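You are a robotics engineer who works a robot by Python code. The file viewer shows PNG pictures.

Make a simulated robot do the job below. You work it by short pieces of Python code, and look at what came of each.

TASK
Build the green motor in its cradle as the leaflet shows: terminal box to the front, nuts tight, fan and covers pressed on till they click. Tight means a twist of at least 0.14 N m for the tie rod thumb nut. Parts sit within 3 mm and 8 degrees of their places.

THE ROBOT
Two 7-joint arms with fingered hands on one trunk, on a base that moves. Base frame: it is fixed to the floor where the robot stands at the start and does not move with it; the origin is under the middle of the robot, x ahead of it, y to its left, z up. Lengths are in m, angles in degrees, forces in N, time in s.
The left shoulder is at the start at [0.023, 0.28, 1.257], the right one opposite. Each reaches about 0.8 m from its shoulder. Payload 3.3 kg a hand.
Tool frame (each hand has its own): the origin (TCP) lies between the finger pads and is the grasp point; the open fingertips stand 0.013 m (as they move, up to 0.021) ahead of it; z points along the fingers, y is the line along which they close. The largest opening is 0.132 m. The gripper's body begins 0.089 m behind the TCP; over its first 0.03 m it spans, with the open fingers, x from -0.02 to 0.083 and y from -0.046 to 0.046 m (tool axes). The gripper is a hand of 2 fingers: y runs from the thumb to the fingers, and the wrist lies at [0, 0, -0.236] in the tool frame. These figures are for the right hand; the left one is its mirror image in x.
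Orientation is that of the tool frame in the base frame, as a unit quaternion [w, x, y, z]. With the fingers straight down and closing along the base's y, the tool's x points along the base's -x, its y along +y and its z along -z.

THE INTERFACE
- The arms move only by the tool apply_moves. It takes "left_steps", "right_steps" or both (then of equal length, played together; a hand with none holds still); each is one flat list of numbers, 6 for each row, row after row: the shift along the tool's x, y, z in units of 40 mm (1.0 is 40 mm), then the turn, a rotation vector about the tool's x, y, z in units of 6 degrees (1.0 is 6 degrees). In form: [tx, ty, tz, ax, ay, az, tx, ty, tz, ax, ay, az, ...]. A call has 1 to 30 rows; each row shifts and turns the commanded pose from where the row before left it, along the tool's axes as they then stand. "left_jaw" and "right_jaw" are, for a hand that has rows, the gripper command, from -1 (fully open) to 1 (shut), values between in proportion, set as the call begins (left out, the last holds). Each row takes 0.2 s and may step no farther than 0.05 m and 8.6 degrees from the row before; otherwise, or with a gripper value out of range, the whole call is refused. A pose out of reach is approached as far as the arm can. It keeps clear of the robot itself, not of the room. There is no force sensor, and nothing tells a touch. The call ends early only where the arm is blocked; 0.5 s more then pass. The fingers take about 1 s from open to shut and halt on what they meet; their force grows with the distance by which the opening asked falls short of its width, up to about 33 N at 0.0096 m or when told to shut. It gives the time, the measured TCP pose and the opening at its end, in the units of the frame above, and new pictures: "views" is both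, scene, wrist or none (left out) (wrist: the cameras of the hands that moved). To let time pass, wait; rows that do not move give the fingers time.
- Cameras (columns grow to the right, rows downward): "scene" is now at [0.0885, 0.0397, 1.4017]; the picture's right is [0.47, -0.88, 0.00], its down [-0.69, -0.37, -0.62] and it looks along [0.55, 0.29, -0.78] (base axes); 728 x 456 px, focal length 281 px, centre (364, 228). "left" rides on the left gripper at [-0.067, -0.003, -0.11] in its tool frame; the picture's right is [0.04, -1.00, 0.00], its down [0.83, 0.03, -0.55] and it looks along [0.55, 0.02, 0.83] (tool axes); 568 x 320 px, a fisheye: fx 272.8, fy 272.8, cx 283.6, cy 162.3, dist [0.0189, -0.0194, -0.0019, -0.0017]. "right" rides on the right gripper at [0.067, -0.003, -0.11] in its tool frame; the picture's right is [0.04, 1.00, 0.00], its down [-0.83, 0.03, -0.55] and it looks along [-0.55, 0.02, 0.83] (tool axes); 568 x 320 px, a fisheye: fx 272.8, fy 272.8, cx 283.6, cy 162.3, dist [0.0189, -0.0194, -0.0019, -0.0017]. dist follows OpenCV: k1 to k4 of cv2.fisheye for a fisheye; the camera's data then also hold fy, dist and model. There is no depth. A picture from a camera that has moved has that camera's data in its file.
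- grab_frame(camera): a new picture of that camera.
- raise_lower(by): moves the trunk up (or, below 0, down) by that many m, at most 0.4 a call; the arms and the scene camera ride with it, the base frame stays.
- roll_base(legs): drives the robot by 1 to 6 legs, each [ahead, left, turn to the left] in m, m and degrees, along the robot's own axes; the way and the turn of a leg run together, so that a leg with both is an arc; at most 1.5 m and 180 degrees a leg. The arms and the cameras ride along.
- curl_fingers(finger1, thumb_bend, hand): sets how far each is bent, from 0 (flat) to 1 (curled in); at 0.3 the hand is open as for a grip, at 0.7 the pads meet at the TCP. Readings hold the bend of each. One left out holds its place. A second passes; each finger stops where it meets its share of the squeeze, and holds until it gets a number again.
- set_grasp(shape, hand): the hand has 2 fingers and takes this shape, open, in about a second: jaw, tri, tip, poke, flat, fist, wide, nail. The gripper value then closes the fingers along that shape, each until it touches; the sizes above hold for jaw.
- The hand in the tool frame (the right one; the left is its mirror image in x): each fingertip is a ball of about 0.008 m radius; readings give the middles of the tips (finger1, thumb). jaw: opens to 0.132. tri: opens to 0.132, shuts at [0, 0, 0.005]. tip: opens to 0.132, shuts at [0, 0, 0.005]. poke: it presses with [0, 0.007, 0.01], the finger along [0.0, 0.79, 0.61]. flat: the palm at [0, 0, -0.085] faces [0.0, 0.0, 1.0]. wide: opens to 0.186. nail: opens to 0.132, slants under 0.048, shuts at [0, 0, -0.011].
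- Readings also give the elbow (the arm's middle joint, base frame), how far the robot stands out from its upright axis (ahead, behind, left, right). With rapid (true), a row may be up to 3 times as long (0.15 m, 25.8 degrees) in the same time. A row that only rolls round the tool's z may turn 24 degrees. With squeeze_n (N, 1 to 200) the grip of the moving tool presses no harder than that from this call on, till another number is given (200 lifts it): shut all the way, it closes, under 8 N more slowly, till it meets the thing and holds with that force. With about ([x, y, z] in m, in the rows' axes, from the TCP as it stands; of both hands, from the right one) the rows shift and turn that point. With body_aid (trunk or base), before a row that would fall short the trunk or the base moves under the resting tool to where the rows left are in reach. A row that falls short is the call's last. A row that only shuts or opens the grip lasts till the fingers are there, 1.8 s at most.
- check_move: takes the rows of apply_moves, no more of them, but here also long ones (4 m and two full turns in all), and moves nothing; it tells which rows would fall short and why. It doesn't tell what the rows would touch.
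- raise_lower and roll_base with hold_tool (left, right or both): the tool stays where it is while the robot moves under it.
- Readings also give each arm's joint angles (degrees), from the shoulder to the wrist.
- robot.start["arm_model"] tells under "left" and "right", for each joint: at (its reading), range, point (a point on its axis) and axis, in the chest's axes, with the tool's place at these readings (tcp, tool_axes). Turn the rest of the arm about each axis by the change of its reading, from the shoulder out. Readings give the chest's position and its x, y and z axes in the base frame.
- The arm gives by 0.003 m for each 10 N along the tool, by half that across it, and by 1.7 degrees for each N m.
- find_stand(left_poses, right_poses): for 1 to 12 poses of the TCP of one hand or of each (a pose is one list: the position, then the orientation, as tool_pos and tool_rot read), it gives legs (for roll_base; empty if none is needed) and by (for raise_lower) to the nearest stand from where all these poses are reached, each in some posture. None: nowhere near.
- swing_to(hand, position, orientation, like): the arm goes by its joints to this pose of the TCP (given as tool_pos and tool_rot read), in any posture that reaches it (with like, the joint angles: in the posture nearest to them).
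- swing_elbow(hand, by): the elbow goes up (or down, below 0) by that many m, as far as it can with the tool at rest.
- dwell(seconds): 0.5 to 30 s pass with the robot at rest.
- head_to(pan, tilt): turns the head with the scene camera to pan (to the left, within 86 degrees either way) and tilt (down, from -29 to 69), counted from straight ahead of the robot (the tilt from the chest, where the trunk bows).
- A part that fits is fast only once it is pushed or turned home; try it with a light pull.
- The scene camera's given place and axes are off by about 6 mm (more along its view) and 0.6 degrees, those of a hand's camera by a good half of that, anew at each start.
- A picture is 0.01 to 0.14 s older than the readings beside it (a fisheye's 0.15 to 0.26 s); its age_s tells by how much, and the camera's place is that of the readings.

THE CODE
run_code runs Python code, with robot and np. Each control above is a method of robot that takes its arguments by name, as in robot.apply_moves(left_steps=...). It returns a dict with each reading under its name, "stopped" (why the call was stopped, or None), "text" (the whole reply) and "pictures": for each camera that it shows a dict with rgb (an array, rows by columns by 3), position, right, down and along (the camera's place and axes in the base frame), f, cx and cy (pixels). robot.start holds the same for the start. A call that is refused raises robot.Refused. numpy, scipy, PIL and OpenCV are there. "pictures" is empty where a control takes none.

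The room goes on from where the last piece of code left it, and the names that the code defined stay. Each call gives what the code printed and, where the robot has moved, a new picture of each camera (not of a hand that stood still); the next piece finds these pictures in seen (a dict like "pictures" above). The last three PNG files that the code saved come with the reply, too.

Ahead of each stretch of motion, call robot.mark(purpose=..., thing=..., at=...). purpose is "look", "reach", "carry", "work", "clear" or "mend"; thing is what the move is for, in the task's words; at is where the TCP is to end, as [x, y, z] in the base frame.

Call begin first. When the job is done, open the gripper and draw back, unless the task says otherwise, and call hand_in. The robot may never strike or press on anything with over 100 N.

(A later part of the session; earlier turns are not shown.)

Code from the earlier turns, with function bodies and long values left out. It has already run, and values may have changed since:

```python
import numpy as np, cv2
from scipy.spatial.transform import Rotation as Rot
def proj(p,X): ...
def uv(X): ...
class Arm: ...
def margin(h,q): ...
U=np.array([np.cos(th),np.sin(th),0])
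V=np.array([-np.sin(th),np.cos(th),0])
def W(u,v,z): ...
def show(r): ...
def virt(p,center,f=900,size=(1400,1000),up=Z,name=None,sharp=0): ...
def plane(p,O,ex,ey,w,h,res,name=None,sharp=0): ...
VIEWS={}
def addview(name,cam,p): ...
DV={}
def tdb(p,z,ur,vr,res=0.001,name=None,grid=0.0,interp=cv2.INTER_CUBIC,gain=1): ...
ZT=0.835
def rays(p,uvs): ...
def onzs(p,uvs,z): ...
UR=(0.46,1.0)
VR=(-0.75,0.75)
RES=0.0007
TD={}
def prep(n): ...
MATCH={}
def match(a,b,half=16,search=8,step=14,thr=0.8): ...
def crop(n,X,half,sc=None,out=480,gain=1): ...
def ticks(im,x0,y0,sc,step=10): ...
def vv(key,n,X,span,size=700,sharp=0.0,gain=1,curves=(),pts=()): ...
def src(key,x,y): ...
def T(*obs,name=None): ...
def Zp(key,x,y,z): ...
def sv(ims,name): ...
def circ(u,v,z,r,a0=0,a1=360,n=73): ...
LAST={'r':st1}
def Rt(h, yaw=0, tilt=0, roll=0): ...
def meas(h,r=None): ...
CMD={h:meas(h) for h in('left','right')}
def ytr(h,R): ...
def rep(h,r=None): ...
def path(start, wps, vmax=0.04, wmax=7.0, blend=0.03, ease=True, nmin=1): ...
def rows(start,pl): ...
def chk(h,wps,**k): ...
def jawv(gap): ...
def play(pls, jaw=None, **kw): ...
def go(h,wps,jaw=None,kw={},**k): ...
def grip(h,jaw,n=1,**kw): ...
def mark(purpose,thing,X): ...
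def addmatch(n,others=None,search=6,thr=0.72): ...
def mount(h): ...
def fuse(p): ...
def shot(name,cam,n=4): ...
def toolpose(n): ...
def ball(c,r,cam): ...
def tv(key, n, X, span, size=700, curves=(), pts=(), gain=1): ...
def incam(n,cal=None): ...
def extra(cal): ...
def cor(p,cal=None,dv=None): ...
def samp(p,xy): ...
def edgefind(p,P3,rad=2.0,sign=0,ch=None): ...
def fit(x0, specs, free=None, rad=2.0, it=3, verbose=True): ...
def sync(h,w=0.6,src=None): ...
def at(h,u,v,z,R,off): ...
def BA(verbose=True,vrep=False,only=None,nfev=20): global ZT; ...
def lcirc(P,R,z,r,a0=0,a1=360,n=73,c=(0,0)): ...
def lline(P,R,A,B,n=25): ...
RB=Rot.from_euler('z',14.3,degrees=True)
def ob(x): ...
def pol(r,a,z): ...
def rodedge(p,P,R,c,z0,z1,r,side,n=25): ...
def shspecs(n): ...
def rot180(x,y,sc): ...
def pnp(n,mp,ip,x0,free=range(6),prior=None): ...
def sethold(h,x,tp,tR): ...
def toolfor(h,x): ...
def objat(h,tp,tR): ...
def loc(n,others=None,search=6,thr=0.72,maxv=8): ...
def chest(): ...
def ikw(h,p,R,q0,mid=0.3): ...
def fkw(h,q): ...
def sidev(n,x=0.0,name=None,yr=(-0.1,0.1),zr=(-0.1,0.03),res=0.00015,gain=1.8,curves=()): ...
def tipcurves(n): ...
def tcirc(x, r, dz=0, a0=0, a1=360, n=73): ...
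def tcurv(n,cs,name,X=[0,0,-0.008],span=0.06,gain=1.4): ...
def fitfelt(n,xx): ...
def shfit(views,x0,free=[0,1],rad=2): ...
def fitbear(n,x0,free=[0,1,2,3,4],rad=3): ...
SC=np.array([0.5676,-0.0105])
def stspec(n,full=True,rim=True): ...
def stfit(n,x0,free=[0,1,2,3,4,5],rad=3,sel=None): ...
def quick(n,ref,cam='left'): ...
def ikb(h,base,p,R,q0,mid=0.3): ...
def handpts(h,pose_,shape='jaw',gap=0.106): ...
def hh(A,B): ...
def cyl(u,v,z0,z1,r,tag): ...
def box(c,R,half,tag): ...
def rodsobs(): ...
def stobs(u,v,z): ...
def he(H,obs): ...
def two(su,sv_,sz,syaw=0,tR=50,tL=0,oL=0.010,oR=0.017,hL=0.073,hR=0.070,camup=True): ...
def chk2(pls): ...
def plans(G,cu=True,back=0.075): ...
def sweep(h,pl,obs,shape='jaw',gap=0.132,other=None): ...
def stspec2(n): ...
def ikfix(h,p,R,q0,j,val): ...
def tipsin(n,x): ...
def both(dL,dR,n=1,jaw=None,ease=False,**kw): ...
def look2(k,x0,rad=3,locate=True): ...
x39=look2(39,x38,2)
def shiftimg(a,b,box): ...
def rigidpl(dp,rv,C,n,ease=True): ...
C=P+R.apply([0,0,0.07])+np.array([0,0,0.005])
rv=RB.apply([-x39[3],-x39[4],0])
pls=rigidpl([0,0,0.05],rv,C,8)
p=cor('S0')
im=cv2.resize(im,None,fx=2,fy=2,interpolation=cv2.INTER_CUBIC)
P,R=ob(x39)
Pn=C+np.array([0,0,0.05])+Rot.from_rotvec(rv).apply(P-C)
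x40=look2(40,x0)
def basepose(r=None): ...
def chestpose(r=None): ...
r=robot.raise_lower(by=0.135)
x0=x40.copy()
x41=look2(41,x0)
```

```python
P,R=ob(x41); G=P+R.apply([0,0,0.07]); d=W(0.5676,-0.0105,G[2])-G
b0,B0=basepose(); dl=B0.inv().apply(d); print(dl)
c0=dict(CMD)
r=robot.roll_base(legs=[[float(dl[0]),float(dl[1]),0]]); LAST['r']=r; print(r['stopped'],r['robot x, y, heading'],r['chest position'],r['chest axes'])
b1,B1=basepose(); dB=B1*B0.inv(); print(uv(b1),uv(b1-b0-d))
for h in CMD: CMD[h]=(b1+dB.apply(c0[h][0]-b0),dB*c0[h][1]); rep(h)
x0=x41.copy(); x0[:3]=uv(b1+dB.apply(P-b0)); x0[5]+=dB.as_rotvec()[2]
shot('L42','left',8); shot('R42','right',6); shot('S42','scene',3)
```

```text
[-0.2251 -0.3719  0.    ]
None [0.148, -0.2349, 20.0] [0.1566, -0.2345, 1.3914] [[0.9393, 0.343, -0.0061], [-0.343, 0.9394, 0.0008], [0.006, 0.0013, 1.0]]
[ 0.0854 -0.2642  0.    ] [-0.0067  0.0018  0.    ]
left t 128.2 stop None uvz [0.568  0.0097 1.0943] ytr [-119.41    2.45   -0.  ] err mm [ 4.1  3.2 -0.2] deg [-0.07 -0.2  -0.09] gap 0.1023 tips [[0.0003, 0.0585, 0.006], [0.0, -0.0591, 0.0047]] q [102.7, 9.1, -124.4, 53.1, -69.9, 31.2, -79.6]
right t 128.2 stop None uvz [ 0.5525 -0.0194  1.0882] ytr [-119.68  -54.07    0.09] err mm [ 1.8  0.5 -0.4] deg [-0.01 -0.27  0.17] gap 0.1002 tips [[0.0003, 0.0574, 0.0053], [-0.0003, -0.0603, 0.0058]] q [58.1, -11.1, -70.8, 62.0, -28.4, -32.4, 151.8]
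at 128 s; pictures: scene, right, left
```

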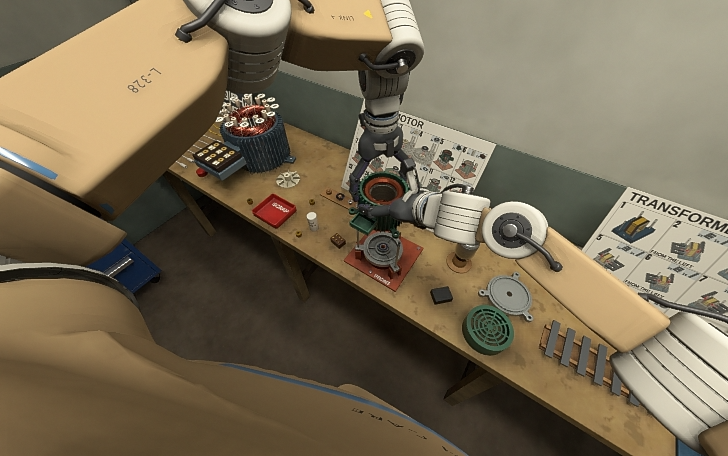

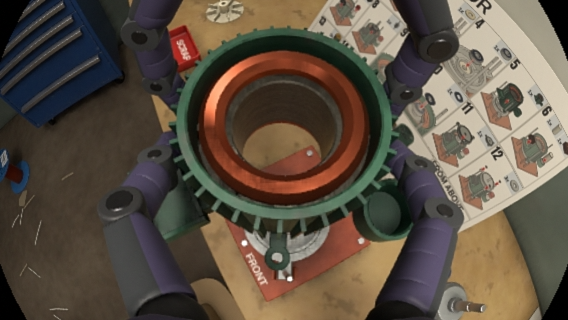

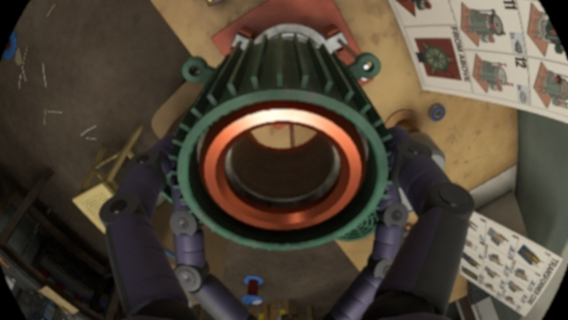

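```python
loc('L42'); loc('R42')
x42=fit(x0,stspec2('L42')+stspec2('R42'),free=[0,1,2,3,4,5],rad=3,it=6); print(np.degrees(x42[3:6]))
for n in('L42','R42'): tipsin(n,x42)
def rodc(yaw=-0.4,c=None): 
    c=SC if c is None else c
    return [np.array([W(*(c+pol(0.07,a+yaw,0)[:2]),z) for z in(0.872,0.988)]) for a in(0,120,240)]
ims=[]
for n,a in(('L42',0),('L42',120),('R42',240)):
    X=W(*(SC+pol(0.07,a,0)[:2]),0.98)
    ims.append(vv('g%d'%a,n,X,0.09,size=600,gain=2.0,curves=[s[1](x42) for s in stspec2(n)][2:],pts=[c[1] for c in rodc()]+[c[0] for c in rodc()]))
sv(ims,'a.png')
```

```text
L42 matches [('R8', 57), ('S8', 38), ('L9', 20), ('L1', 19), ('S1', 18), ('S2', 17), ('R2', 17), ('R1', 16)]
S1 L42 18 0.33 | R1 L42 16 0.45 | L1 L42 19 0.54 | R2 L42 17 0.75 | S2 L42 17 0.39 | R8 L42 57 0.27 | S8 L42 38 0.50 | L9 L42 20 0.55 | 
L42 [-0.  -0.7 -5.5] [ 0.16 -0.06  0.06] | 
tool [0.57   0.0128 1.098 ] [-119.53    2.23    0.  ]
R42 matches []
tool [ 0.5528 -0.0199  1.0876] [-119.65  -54.09    0.13]
fit [ 0.5626  0.      1.017   0.0516 -0.0246 -0.0048  0.0881  0.0464  0.052   0.0069  0.0031  0.0087] n [71, 23, 8, 7, 6, 5, 73, 73, 26, 27] mad [0.3, 0.65, 0.52, 0.55, 0.52, 0.19, 0.16, 0.24, 0.64, 0.62]
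[ 2.9582 -1.4089 -0.2779]
L42 tips (toward 240, across, height) mm [[-18.0, -58.9, 73.8], [-19.7, 58.6, 75.6]] cmd-act [-6.1 -6.4 -3.6]
R42 tips (toward 240, across, height) mm [[13.2, 58.5, 68.5], [14.4, -59.2, 67.9]] cmd-act [-2.1  0.   1. ]
at 128 s; pictures: a.png
```

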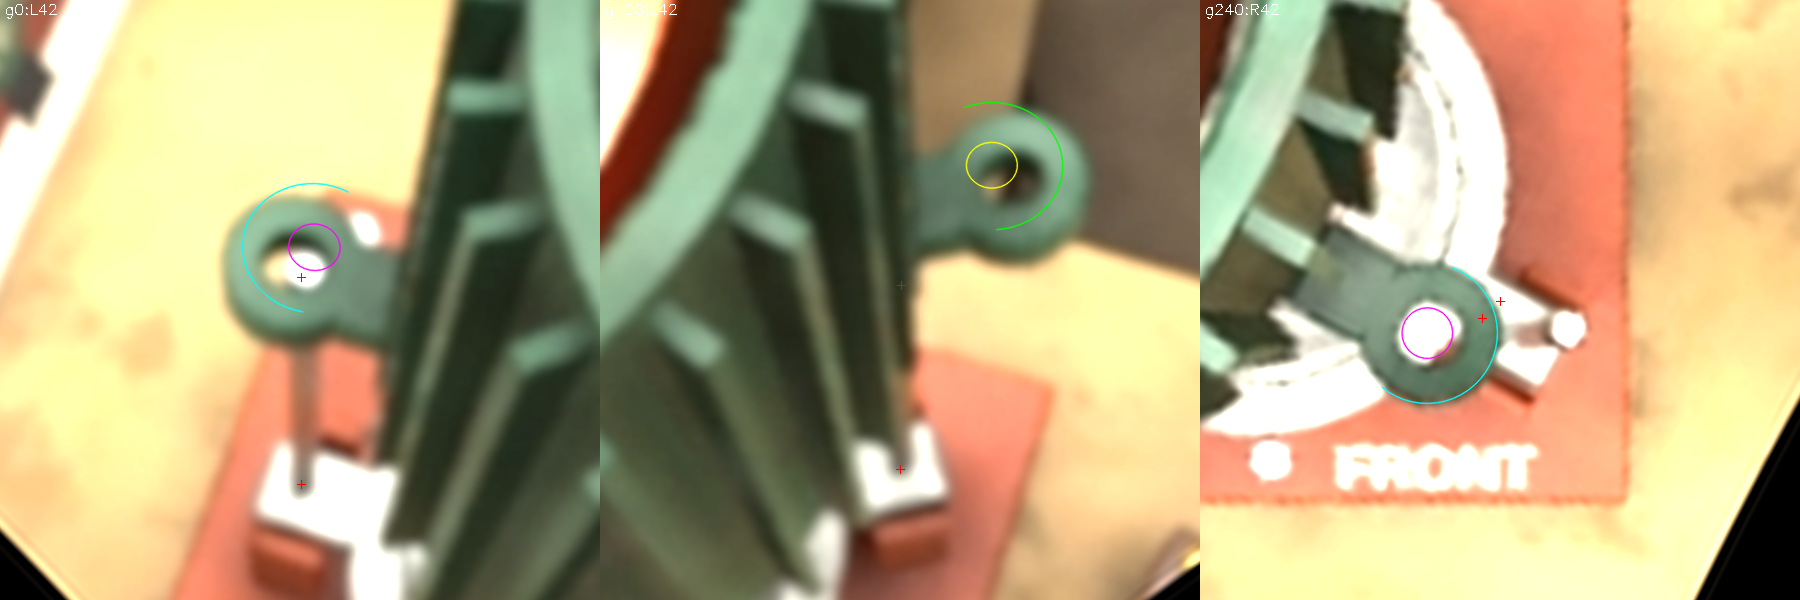

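```python
def offs(n,others,search=30,thr=0.7):
    prep(n)
    for a in others:
        k=match(a,n,search=search,thr=thr)
        if k>=3:
            m=MATCH[a,n]; Xa=onzs(cor(a),m[:,:2],ZT); Xb=onzs(cor(n),m[:,2:],ZT); d=Xa-Xb
            print(n,a,k,'true-pred mm',np.round(uv(np.median(d,0))*1e3,1),'mad',np.round(np.median(np.abs(d-np.median(d,0)),0)*1e3,1))
        else: print(n,a,k)
for k in [k for k in MATCH if 'L42' in k or 'R42' in k]: del MATCH[k]
DV.pop('L42',None); DV.pop('R42',None)
print(RES,UR,VR)
for n in('S42','L42','R42'): offs(n,['S8','S1','R8','S24'])
r=robot.grab_frame(camera='scene'); print(r['text'][:1500])
```

```text
0.0007 (0.46, 1.0) (-0.75, 0.75)
S42 S8 332 true-pred mm [-0.2  0.1  0. ] mad [0.2 0.3 0. ]
S42 S1 345 true-pred mm [-0.2  0.1  0. ] mad [0.2 0.3 0. ]
S42 R8 265 true-pred mm [-0.4  0.3  0. ] mad [0.2 0.6 0. ]
Traceback (most recent call last):
  File "code94", line 12, in <module>
    for n in('S42','L42','R42'): offs(n,['S8','S1','R8','S24'])
                                 ~~~~^^^^^^^^^^^^^^^^^^^^^^^^^^
  File "code94", line 4, in offs
    k=match(a,n,search=search,thr=thr)
  File "code10", line 29, in match
    ga,ma,pa=TD[a];gb,mb,pb=TD[b]
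             ~~^^^
KeyError: 'S24'
at 128 s; pictures: none, as the robot has not moved
```

```python
for n in('L42','R42'): offs(n,['S8','S1','R8','S42'])
for n in('L42','R42'):
    p=VIEWS[n]; print(n,uv(p['position']),p.get('age_s'),p['sd'])
shot('L43','left',8); shot('R43','right',6)
for n in('L43','R43'):
    p=VIEWS[n]; print(n,uv(p['position']),p.get('age_s'),p['sd'],np.abs(p['rgb'].astype(float)-VIEWS[n[0]+'42']['rgb']).mean()); offs(n,['S8','S1','R8','S42'])
```

```text
L42 S8 103 true-pred mm [4.1 0.4 0. ] mad [0.5 0.7 0. ]
L42 S1 38 true-pred mm [3.8 2.3 0. ] mad [0.8 0.6 0. ]
L42 R8 98 true-pred mm [3.7 0.4 0. ] mad [0.3 0.4 0. ]
L42 S42 16 true-pred mm [3.3 2.7 0. ] mad [0.2 0.2 0. ]
R42 S8 167 true-pred mm [4.5 9.4 0. ] mad [0.2 0.2 0. ]
R42 S1 118 true-pred mm [4.7 9.2 0. ] mad [0.2 0.3 0. ]
R42 R8 113 true-pred mm [4.3 9.2 0. ] mad [0.2 0.1 0. ]
R42 S42 78 true-pred mm [4.6 7.8 0. ] mad [0.2 1.  0. ]
L42 [0.606  0.0705 1.2012] 0.198 2.5588143
R42 [ 0.5259 -0.0615  1.2068] 0.261 4.805048
L43 [0.606  0.0705 1.2012] 0.198 4.721214 1.9095840669014084
L43 S8 101 true-pred mm [4.1 0.5 0. ] mad [0.5 0.8 0. ]
L43 S1 37 true-pred mm [3.7 2.4 0. ] mad [0.7 0.6 0. ]
L43 R8 98 true-pred mm [3.7 0.4 0. ] mad [0.3 0.4 0. ]
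L43 S42 17 true-pred mm [3.3 2.6 0. ] mad [0.2 0.2 0. ]
R43 [ 0.5259 -0.0615  1.2068] 0.261 4.7580214 1.8998551203051643
R43 S8 162 true-pred mm [4.5 9.4 0. ] mad [0.2 0.2 0. ]
R43 S1 119 true-pred mm [4.7 9.1 0. ] mad [0.2 0.3 0. ]
R43 R8 111 true-pred mm [4.3 9.2 0. ] mad [0.2 0.1 0. ]
R43 S42 77 true-pred mm [4.6 7.8 0. ] mad [0.2 0.9 0. ]
at 128 s; pictures: none, as the robot has not moved
```

```python
for k in [k for k in MATCH if any(n in k for n in('L42','R42','L43','R43'))]: del MATCH[k]
for n in('L42','R42','L43','R43'): TD.pop(n,None); DV.pop(n,None)
r=robot.dwell(seconds=0.5); LAST['r']=r
for h in CMD: rep(h)
x44=look2(44,x0)
ims=[]
def lugs(k,x,span=0.07,zc=0.985,gain=1.6):
    ims=[]
    for n,a in(('L%d'%k,120),('L%d'%k,0),('R%d'%k,240)):
        X=W(*(SC+pol(0.07,a,0)[:2]),zc)
        ims.append(vv('g%d'%a,n,X,span,size=600,gain=gain,curves=[s[1](x) for s in stspec2(n)][2:],pts=[c[1] for c in rodc()]+[c[0] for c in rodc()]))
    return ims
sv(lugs(44,x44),'b.png')
```

```text
left t 128.7 stop None uvz [0.5689 0.0108 1.094 ] ytr [-119.41    2.45   -0.  ] err mm [ 5.   4.3 -0.5] deg [-0.07 -0.2  -0.09] gap 0.1023 tips [[0.0003, 0.0585, 0.006], [0.0, -0.0591, 0.0047]] q [102.8, 9.3, -123.9, 53.9, -70.1, 30.6, -79.1]
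right t 128.7 stop None uvz [ 0.5544 -0.0185  1.0874] ytr [-119.75  -53.84    0.28] err mm [ 3.7  1.4 -1.2] deg [ 0.12 -0.51  0.21] gap 0.1002 tips [[0.0003, 0.0574, 0.0053], [-0.0003, -0.0603, 0.0058]] q [57.9, -10.6, -70.7, 62.9, -28.7, -33.0, 152.1]
L44 matches [('S21', 116), ('S8', 112), ('R8', 104), ('R21', 101), ('R13', 100), ('S6', 56), ('R34', 45), ('S1', 41)]
S1 L44 41 0.56 | S6 L44 56 0.49 | R8 L44 80 0.44 | S8 L44 80 0.56 | R13 L44 80 0.35 | S21 L44 80 0.51 | R21 L44 80 0.37 | R34 L44 45 0.39 | 
L44 [-0.7 -2.2 -1.7] [-0.21  0.04  0.19] | 
tool [0.5695 0.0126 1.0943] [-119.6     2.65    0.19]
R44 matches [('S21', 175), ('S8', 161), ('S2', 146), ('R8', 125), ('R21', 119), ('S1', 117), ('R13', 109), ('R1', 86)]
S1 R44 80 0.25 | R1 R44 80 0.34 | S2 R44 80 0.33 | R8 R44 80 0.30 | S8 R44 80 0.37 | R13 R44 80 0.23 | S21 R44 80 0.35 | R21 R44 80 0.22 | 
R44 [-1.2 -1.4  3.2] [-0.01  0.1  -0.  ] | 
tool [ 0.5545 -0.0163  1.085 ] [-119.63  -53.81    0.05]
fit [ 0.5602  0.0007  1.0173  0.0528 -0.0288 -0.0046  0.0881  0.0464  0.052   0.0069  0.0031  0.0087] n [46, 16, 17, 12, 23, 9, 17, 33, 16, 18] mad [0.25, 0.3, 0.07, 0.63, 0.64, 0.57, 0.49, 0.23, 0.73, 0.44]
tilt/yaw [ 3.0241 -1.6504 -0.2661]
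L44 tips (toward 240, across, height) mm [[-18.2, -56.5, 69.8], [-19.8, 61.1, 71.6]] cmd-act [-5.6 -6.1  0.1]
R44 tips (toward 240, across, height) mm [[8.7, 60.9, 65.3], [9.7, -56.8, 64.9]] cmd-act [-3.7 -3.6  3.6]
at 129 s; pictures: scene, a.png, b.png
```

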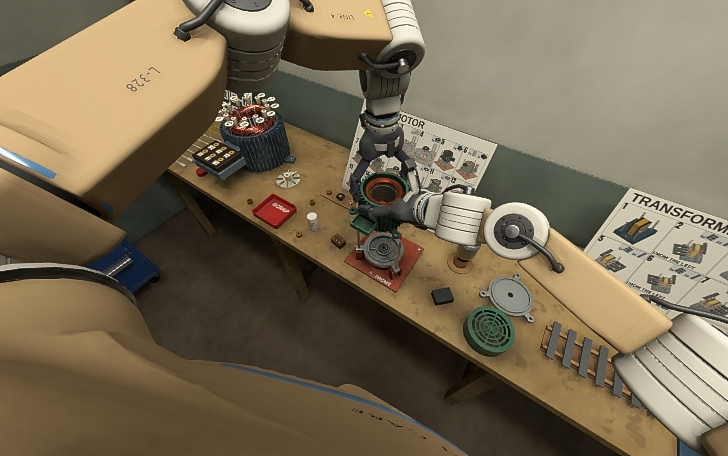

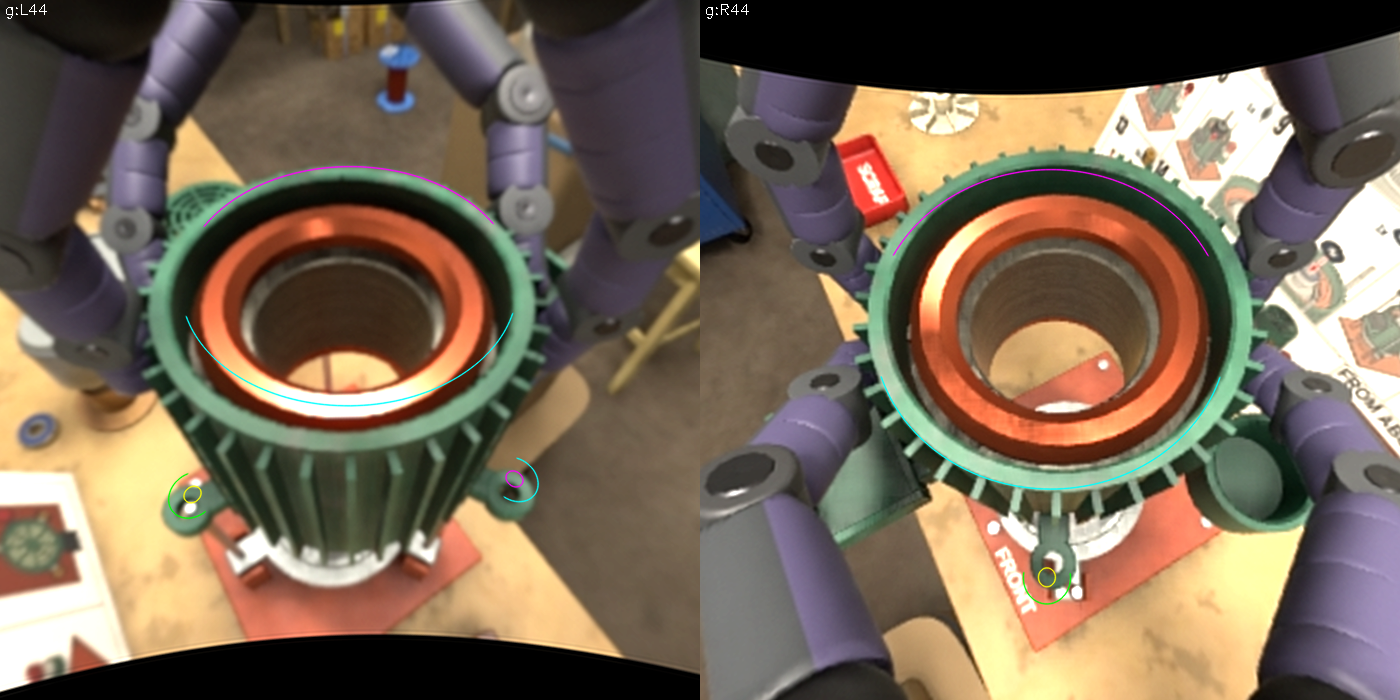

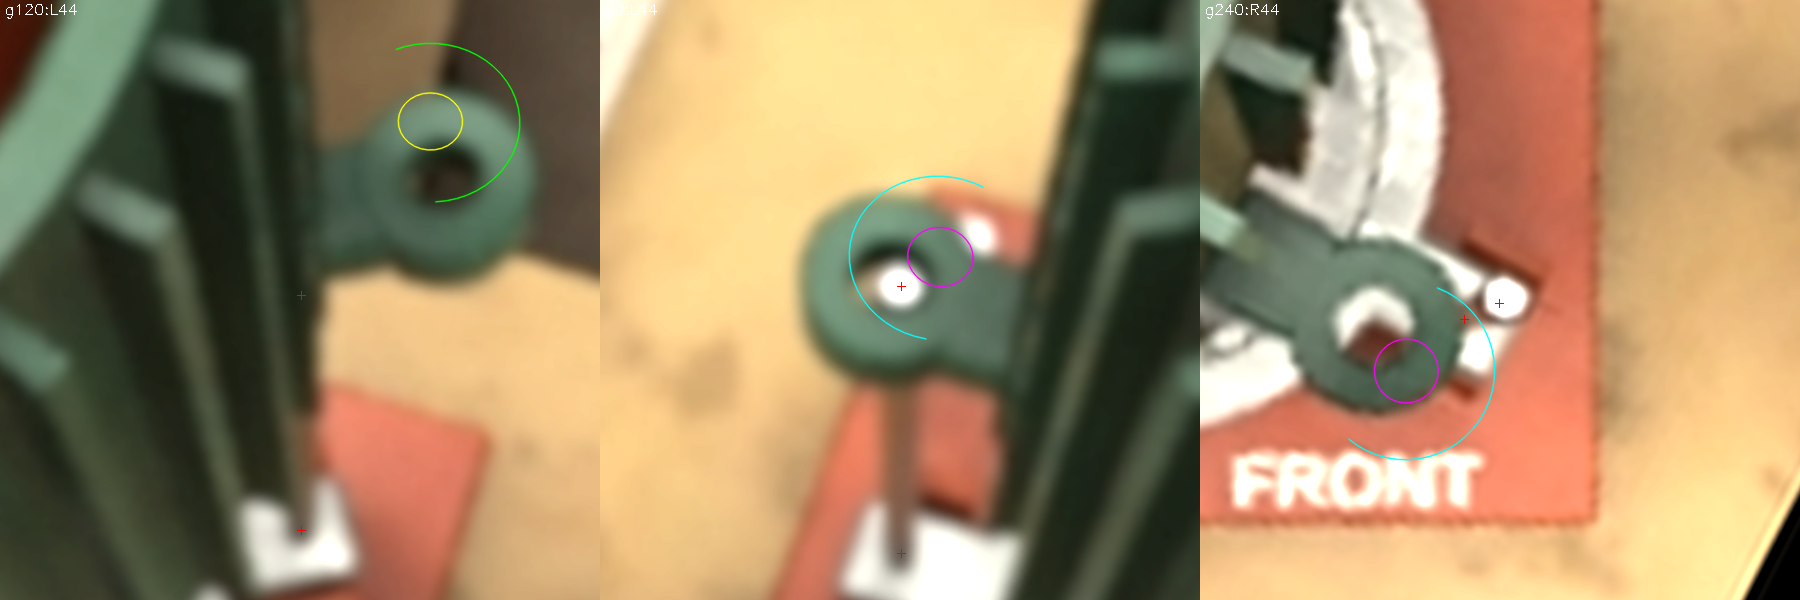

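```python
def carryx(x,na,nb):
    ta,Ra=toolpose(na); tb,Rb=toolpose(nb); P,R=ob(x); D=Rb*Ra.inv(); Pn=tb+D.apply(P-ta); Rn=RB.inv()*D*R
    y=np.array(x); y[:3]=[Pn@U,Pn@V,Pn[2]]; zax=Rn.apply([0,0,1]); ax=np.cross([0,0,1],zax); rv=ax/np.linalg.norm(ax)*np.arcsin(np.linalg.norm(ax)); y[3:5]=rv[:2]; y[5]=(Rot.from_rotvec(rv).inv()*Rn).as_rotvec()[2]; return y
def refit(k,xp,kp,rad=3):
    xs=[]
    for c in 'LR':
        x0=carryx(xp,'%s%d'%(c,kp),'%s%d'%(c,k)); xs.append(x0); print(c,'pred',np.round(x0[:3],4),np.round(np.degrees(x0[3:6]),2))
    x=fit(np.mean(xs,0),stspec2('L%d'%k)+stspec2('R%d'%k),free=[0,1,2,3,4,5],rad=rad,it=6); print('tilt/yaw',np.degrees(x[3:6]))
    for n in('L%d'%k,'R%d'%k): tipsin(n,x)
    sv([vv('g',n,W(*x[:2],x[2]+0.05),0.24,gain=1.7,curves=[s[1](x) for s in stspec2(n)]) for n in('L%d'%k,'R%d'%k)],'a.png')
    sv(lugs(k,x),'b.png')
    return x
x44=refit(44,x41,41)
```

```text
L pred [0.5641 0.0033 1.0162] [ 2.37 -1.65 -0.63]
R pred [0.5646 0.0026 1.0153] [ 2.5  -1.69 -0.62]
fit [ 0.564   0.0027  1.0152  0.0426 -0.0214 -0.0044  0.0881  0.0464  0.052   0.0069  0.0031  0.0087] n [71, 65, 13, 20, 17, 20, 73, 73, 20, 16] mad [0.17, 0.16, 0.4, 0.22, 0.55, 0.83, 0.11, 0.16, 0.52, 0.8]
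tilt/yaw [ 2.4418 -1.2261 -0.2502]
L44 tips (toward 240, across, height) mm [[-13.8, -58.9, 72.2], [-15.3, 58.7, 74.1]] cmd-act [-5.6 -6.1  0.1]
R44 tips (toward 240, across, height) mm [[13.1, 58.5, 67.5], [14.1, -59.2, 66.9]] cmd-act [-3.7 -3.6  3.6]
at 129 s; pictures: a.png, b.png
```

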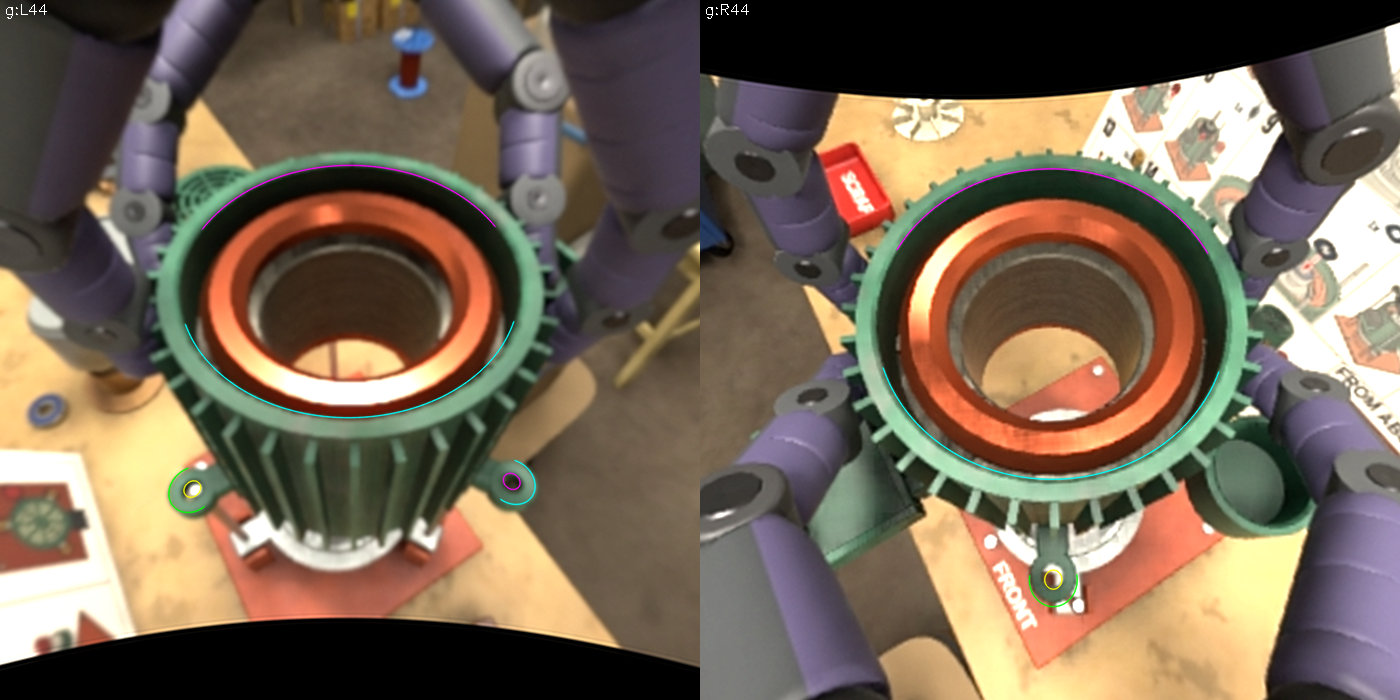

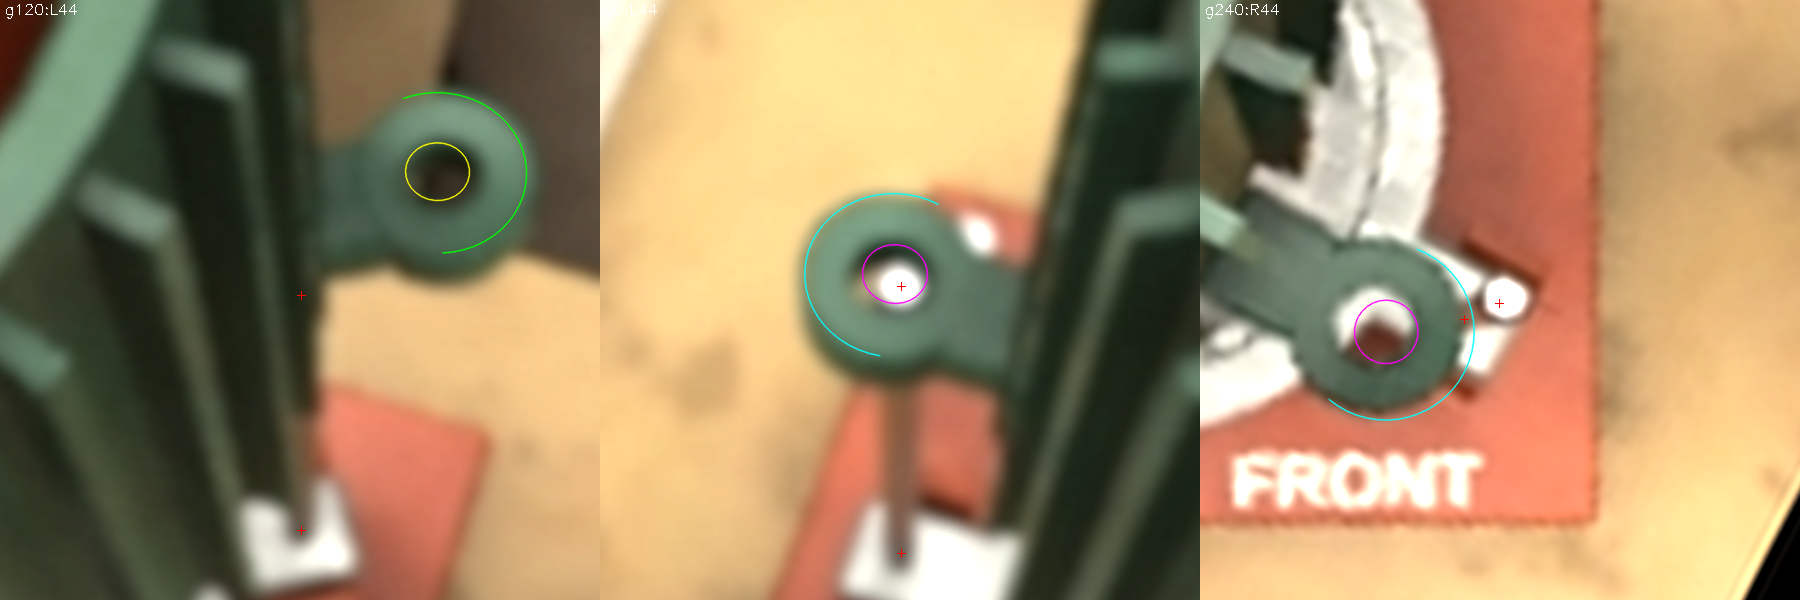

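```python
d=W(0.0051,-0.0102,-0.019)
r=both(d+[0,0,-0.0017],d+[0,0,0.0017],n=5,ease=True)
def look3(k,xp,kp):
    shot('L%d'%k,'left',8); shot('R%d'%k,'right',6); loc('L%d'%k); loc('R%d'%k); return refit(k,xp,kp)
x45=look3(45,x44,44)
```

```text
left t 130.2 stop None uvz [0.5756 0.0017 1.0751] ytr [-119.42    2.5     0.25] err mm [6.6 5.4 1.3] deg [ 0.18 -0.15 -0.08] gap 0.1022 tips [[0.0003, 0.0585, 0.006], [0.0, -0.0591, 0.0047]] q [99.9, 6.5, -125.4, 49.4, -68.1, 31.4, -79.3]
right t 130.2 stop None uvz [ 0.5595 -0.0278  1.0692] ytr [-120.    -53.83    0.41] err mm [ 3.7  2.3 -2.1] deg [ 0.05 -0.52  0.35] gap 0.1002 tips [[0.0003, 0.0574, 0.0053], [-0.0003, -0.0603, 0.0058]] q [56.4, -9.4, -71.5, 61.7, -26.7, -30.8, 149.9]
L45 matches [('L44', 81), ('S8', 70), ('R13', 58), ('S21', 57), ('R8', 48), ('R34', 38), ('R21', 37), ('S6', 32)]
S6 L45 32 0.46 | R8 L45 48 0.43 | S8 L45 70 0.46 | R13 L45 58 0.31 | S21 L45 57 0.49 | R21 L45 37 0.32 | R34 L45 38 0.45 | L44 L45 80 0.23 | 
L45 [-0.3  0.8 -0.6] [-0.16 -0.04  0.14] | 
tool [0.5753 0.0018 1.0762] [-119.6     2.65    0.25]
R45 matches [('S8', 197), ('S21', 194), ('S2', 161), ('S1', 138), ('R8', 124), ('R13', 121), ('R21', 119), ('R44', 114)]
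S1 R45 80 0.23 | S2 R45 80 0.29 | R8 R45 80 0.38 | S8 R45 80 0.34 | R13 R45 80 0.23 | S21 R45 80 0.24 | R21 R45 80 0.26 | R44 R45 80 0.16 | 
R45 [-0.2  0.8  0.3] [-0.11 -0.05  0.06] | 
tool [ 0.5589 -0.0283  1.0686] [-119.98  -53.65    0.39]
L pred [ 0.5698 -0.0081  0.9971] [ 2.41 -1.28 -0.25]
R pred [ 0.5682 -0.0094  0.9987] [ 2.4  -0.97 -0.32]
fit [ 0.5685 -0.0095  0.9975  0.03   -0.0165 -0.011   0.0881  0.0464  0.052   0.0069  0.0031  0.0087] n [73, 12, 26, 21, 17, 22, 73, 72, 24, 30] mad [0.2, 0.86, 0.71, 0.36, 0.28, 0.45, 0.07, 0.45, 0.85, 0.12]
tilt/yaw [ 1.7215 -0.9445 -0.6321]
L45 tips (toward 240, across, height) mm [[-14.3, -58.5, 71.9], [-16.5, 59.1, 73.8]] cmd-act [-6.3 -5.5 -2.4]
R45 tips (toward 240, across, height) mm [[13.5, 58.6, 68.2], [15.1, -59.1, 68.4]] cmd-act [-3.1 -1.8  2.8]
at 130 s; pictures: scene, right, left, a.png, b.png
```

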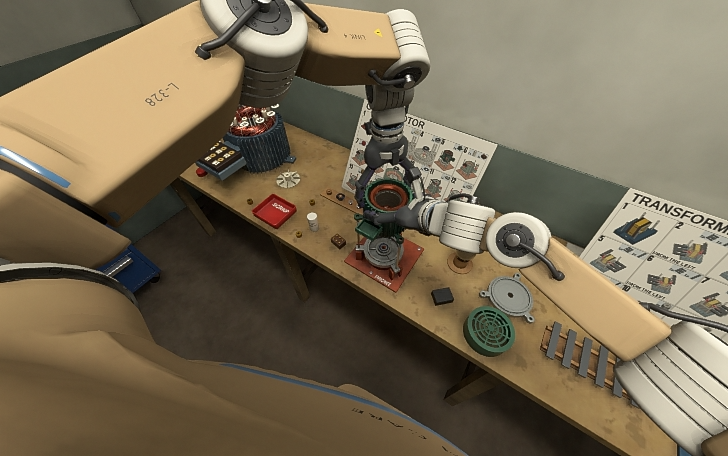

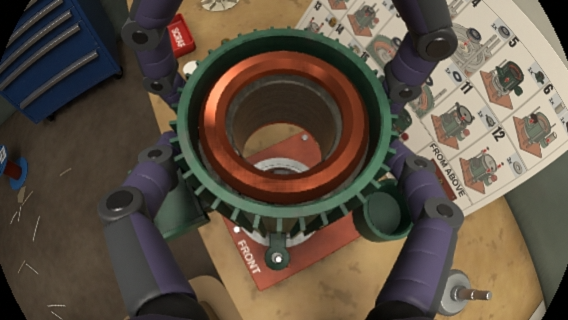

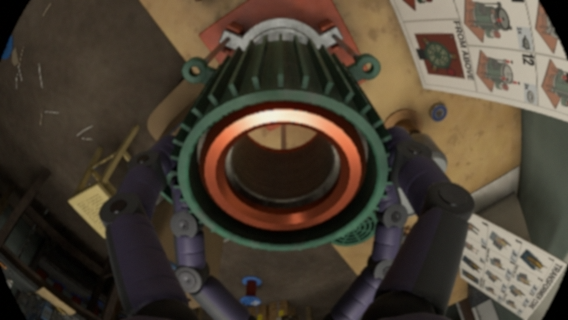

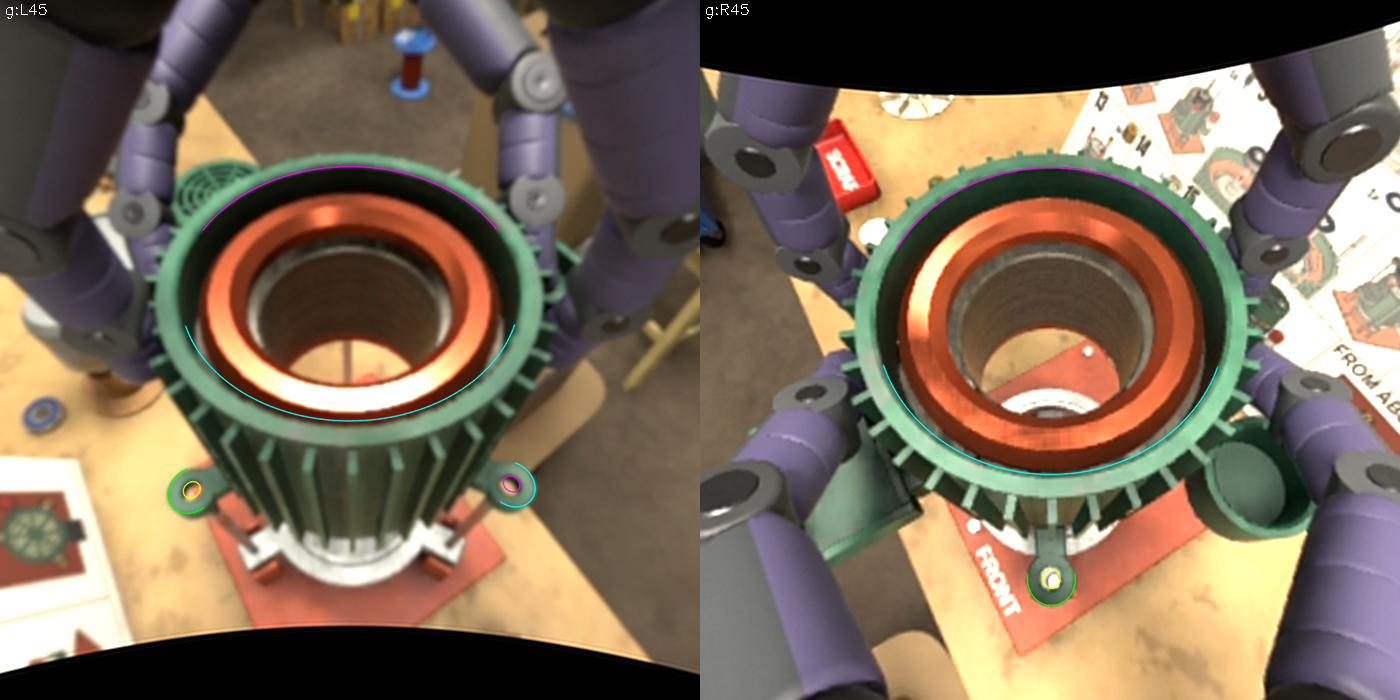

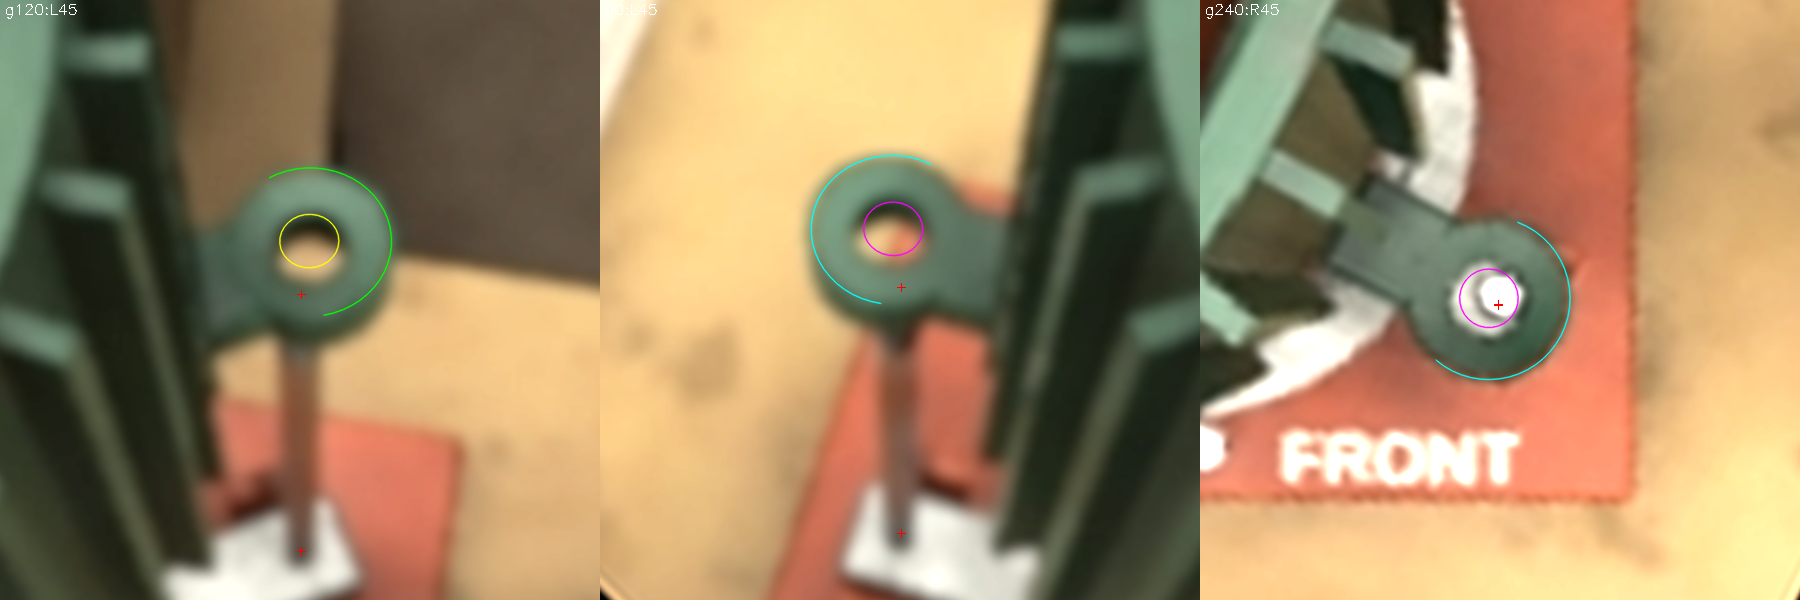

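```python
P,R=ob(x45); C=P+R.apply([0,0,0.07])
r=play(rigidpl(W(-0.0007,-0.001,-0.0042),[0,0,np.radians(0.75)],C,2))
x46=look3(46,x45,45)
```

```text
left t 131.0 stop None uvz [0.5741 0.0014 1.0709] ytr [-119.01    2.55    0.49] err mm [5.9 6.1 1.3] deg [ 0.41 -0.1   0.26] gap 0.1022 tips [[0.0003, 0.0585, 0.006], [0.0, -0.0591, 0.0047]] q [99.5, 7.2, -124.5, 50.6, -67.8, 30.2, -78.4]
right t 131.0 stop None uvz [ 0.5569 -0.0281  1.0652] ytr [-119.1   -53.93    0.05] err mm [ 1.5  3.1 -1.9] deg [-0.19 -0.42  0.26] gap 0.1001 tips [[0.0003, 0.0574, 0.0053], [-0.0003, -0.0603, 0.0058]] q [56.0, -8.9, -71.8, 62.0, -26.2, -30.2, 149.3]
L46 matches [('S21', 119), ('S8', 112), ('R8', 101), ('R13', 97), ('R21', 96), ('L45', 92), ('L44', 80), ('S6', 52)]
S6 L46 52 0.45 | R8 L46 80 0.39 | S8 L46 80 0.56 | R13 L46 80 0.35 | S21 L46 80 0.57 | R21 L46 80 0.34 | L44 L46 80 0.21 | L45 L46 80 0.18 | 
L46 [ 0.5  0.3 -0.6] [-0.08 -0.06  0.13] | 
tool [0.5742 0.0011 1.0724] [-119.18    2.74    0.47]
R46 matches [('S21', 195), ('S8', 188), ('R45', 170), ('S2', 159), ('S1', 138), ('R13', 122), ('R8', 121), ('R21', 118)]
S1 R46 80 0.32 | S2 R46 80 0.33 | R8 R46 80 0.31 | S8 R46 80 0.39 | R13 R46 80 0.20 | S21 R46 80 0.33 | R21 R46 80 0.24 | R45 R46 80 0.16 | 
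R46 [ 0.9  0.3 -0.2] [-0.04  0.02  0.08] | 
tool [ 0.5582 -0.0297  1.0654] [-119.26  -53.9     0.09]
L pred [ 0.5677 -0.0105  0.9937] [ 1.54 -1.08 -0.2 ]
R pred [ 0.568  -0.0106  0.9945] [ 1.86 -1.21 -0.16]
fit [ 0.5675 -0.0108  0.9938  0.0276 -0.0072 -0.0009  0.0881  0.0464  0.052   0.0069  0.0031  0.0087] n [73, 23, 18, 23, 18, 21, 73, 52, 3, 30] mad [0.17, 0.49, 0.34, 0.15, 0.53, 0.54, 0.07, 0.18, 1.03, 0.31]
tilt/yaw [ 1.5828 -0.4132 -0.0515]
L46 tips (toward 240, across, height) mm [[-14.4, -59.2, 71.3], [-16.4, 58.3, 74.4]] cmd-act [-6.  -5.8 -2.8]
R46 tips (toward 240, across, height) mm [[13.9, 58.2, 69.3], [15.3, -59.5, 68.3]] cmd-act [-2.9 -1.5  1.7]
at 131 s; pictures: scene, right, left, a.png, b.png
```

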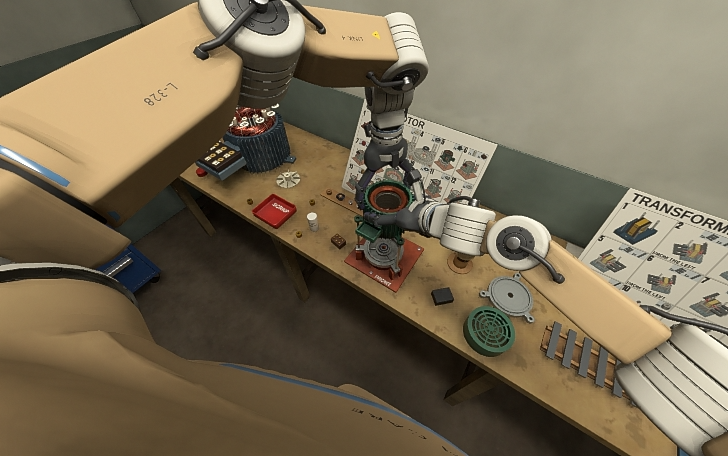

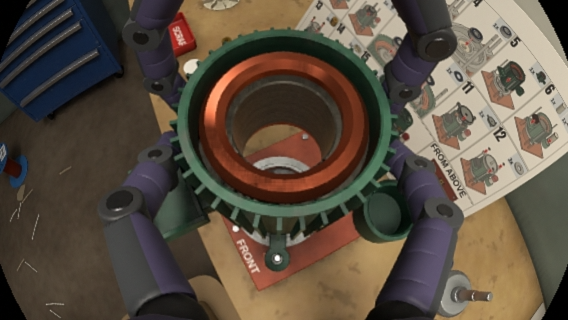

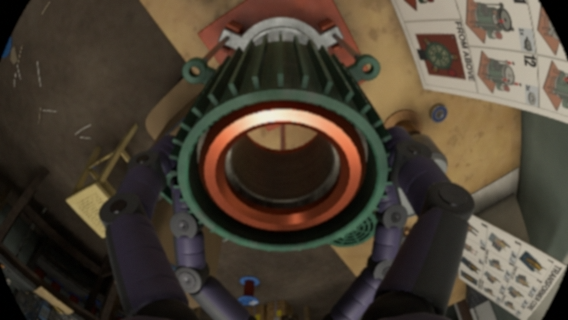

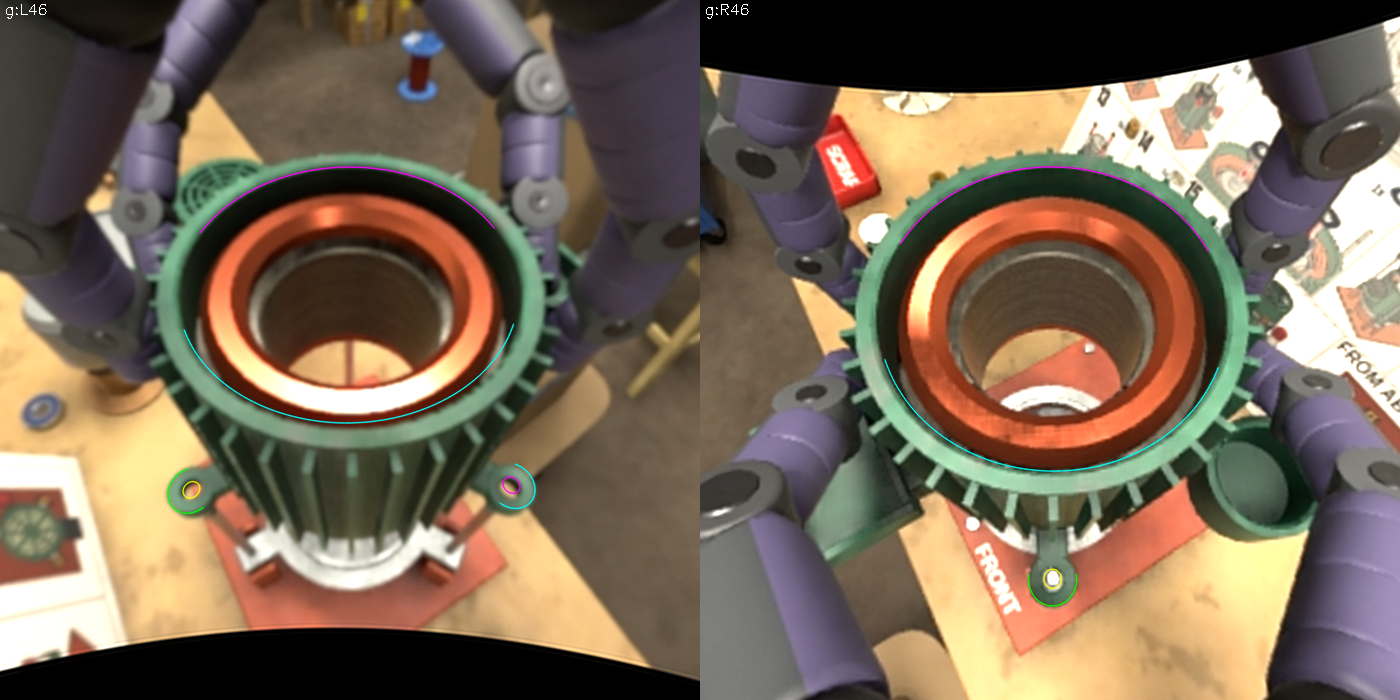

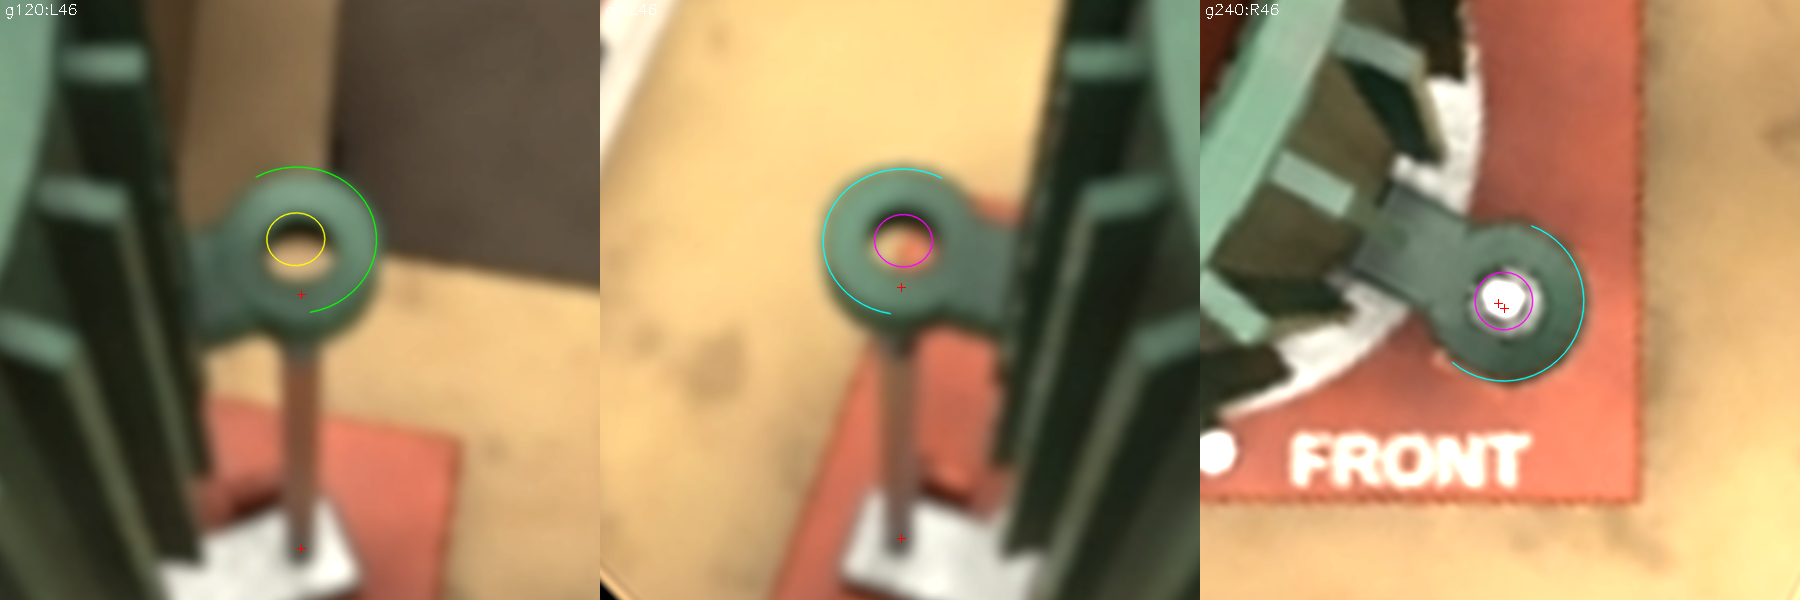

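```python
d=W(0.0001,0.0002,-0.018)
r=both(d,d,n=5,ease=False)
x47=look3(47,x46,46)
```

```text
left t 132.4 stop None uvz [0.5737 0.0017 1.0531] ytr [-119.1     2.5     0.24] err mm [5.4 6.3 1.5] deg [ 0.15 -0.15  0.35] gap 0.1022 tips [[0.0003, 0.0585, 0.006], [0.0, -0.0591, 0.0047]] q [97.1, 6.5, -125.3, 48.8, -66.1, 29.7, -78.5]
right t 132.4 stop None uvz [ 0.557  -0.0288  1.0472] ytr [-119.34  -53.92    0.18] err mm [ 1.5  2.3 -1.9] deg [-0.26 -0.43  0.41] gap 0.1003 tips [[0.0003, 0.0574, 0.0053], [-0.0003, -0.0603, 0.0058]] q [54.4, -9.5, -73.0, 59.0, -23.5, -28.0, 147.0]
L47 matches [('L45', 86), ('L46', 79), ('L44', 72), ('R46', 33), ('S8', 29), ('S2', 28), ('S1', 28), ('S21', 24)]
S1 L47 28 0.32 | S2 L47 28 0.38 | S8 L47 29 0.49 | S21 L47 24 0.35 | L44 L47 72 0.40 | L45 L47 80 0.24 | L46 L47 79 0.31 | R46 L47 33 0.48 | 
L47 [-0.3  0.4 -0.9] [-0.17  0.07  0.17] | 
tool [0.5737 0.0012 1.0538] [-119.17    2.77    0.42]
R47 matches [('S21', 199), ('S8', 189), ('S2', 162), ('R46', 153), ('R45', 148), ('S1', 140), ('R8', 116), ('R13', 113)]
S1 R47 80 0.31 | S2 R47 80 0.34 | R8 R47 80 0.29 | S8 R47 80 0.37 | R13 R47 80 0.27 | S21 R47 80 0.30 | R45 R47 80 0.21 | R46 R47 80 0.17 | 
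R47 [ 0.3  0.1 -0.5] [-0.01  0.02 -0.03] | 
tool [ 0.5578 -0.0298  1.0478] [-119.28  -53.89    0.14]
L pred [ 0.567  -0.0107  0.9752] [ 1.58 -0.35 -0.05]
R pred [ 0.567  -0.0109  0.9761] [ 1.59 -0.38 -0.03]
fit [ 0.5677 -0.0097  0.9758  0.0413 -0.0121 -0.0079  0.0881  0.0464  0.052   0.0069  0.0031  0.0087] n [72, 19, 15, 25, 13, 24, 73, 48, 20, 15] mad [0.24, 0.58, 0.65, 0.42, 0.38, 0.36, 0.09, 0.19, 0.44, 0.71]
tilt/yaw [ 2.3659 -0.695  -0.4552]
L47 tips (toward 240, across, height) mm [[-13.9, -59.5, 70.4], [-16.7, 58.1, 73.7]] cmd-act [-5.4 -5.7 -2.2]
R47 tips (toward 240, across, height) mm [[13.8, 58.2, 70.0], [16.1, -59.5, 68.8]] cmd-act [-2.3 -1.3  1.3]
at 132 s; pictures: scene, right, left, a.png, b.png
```

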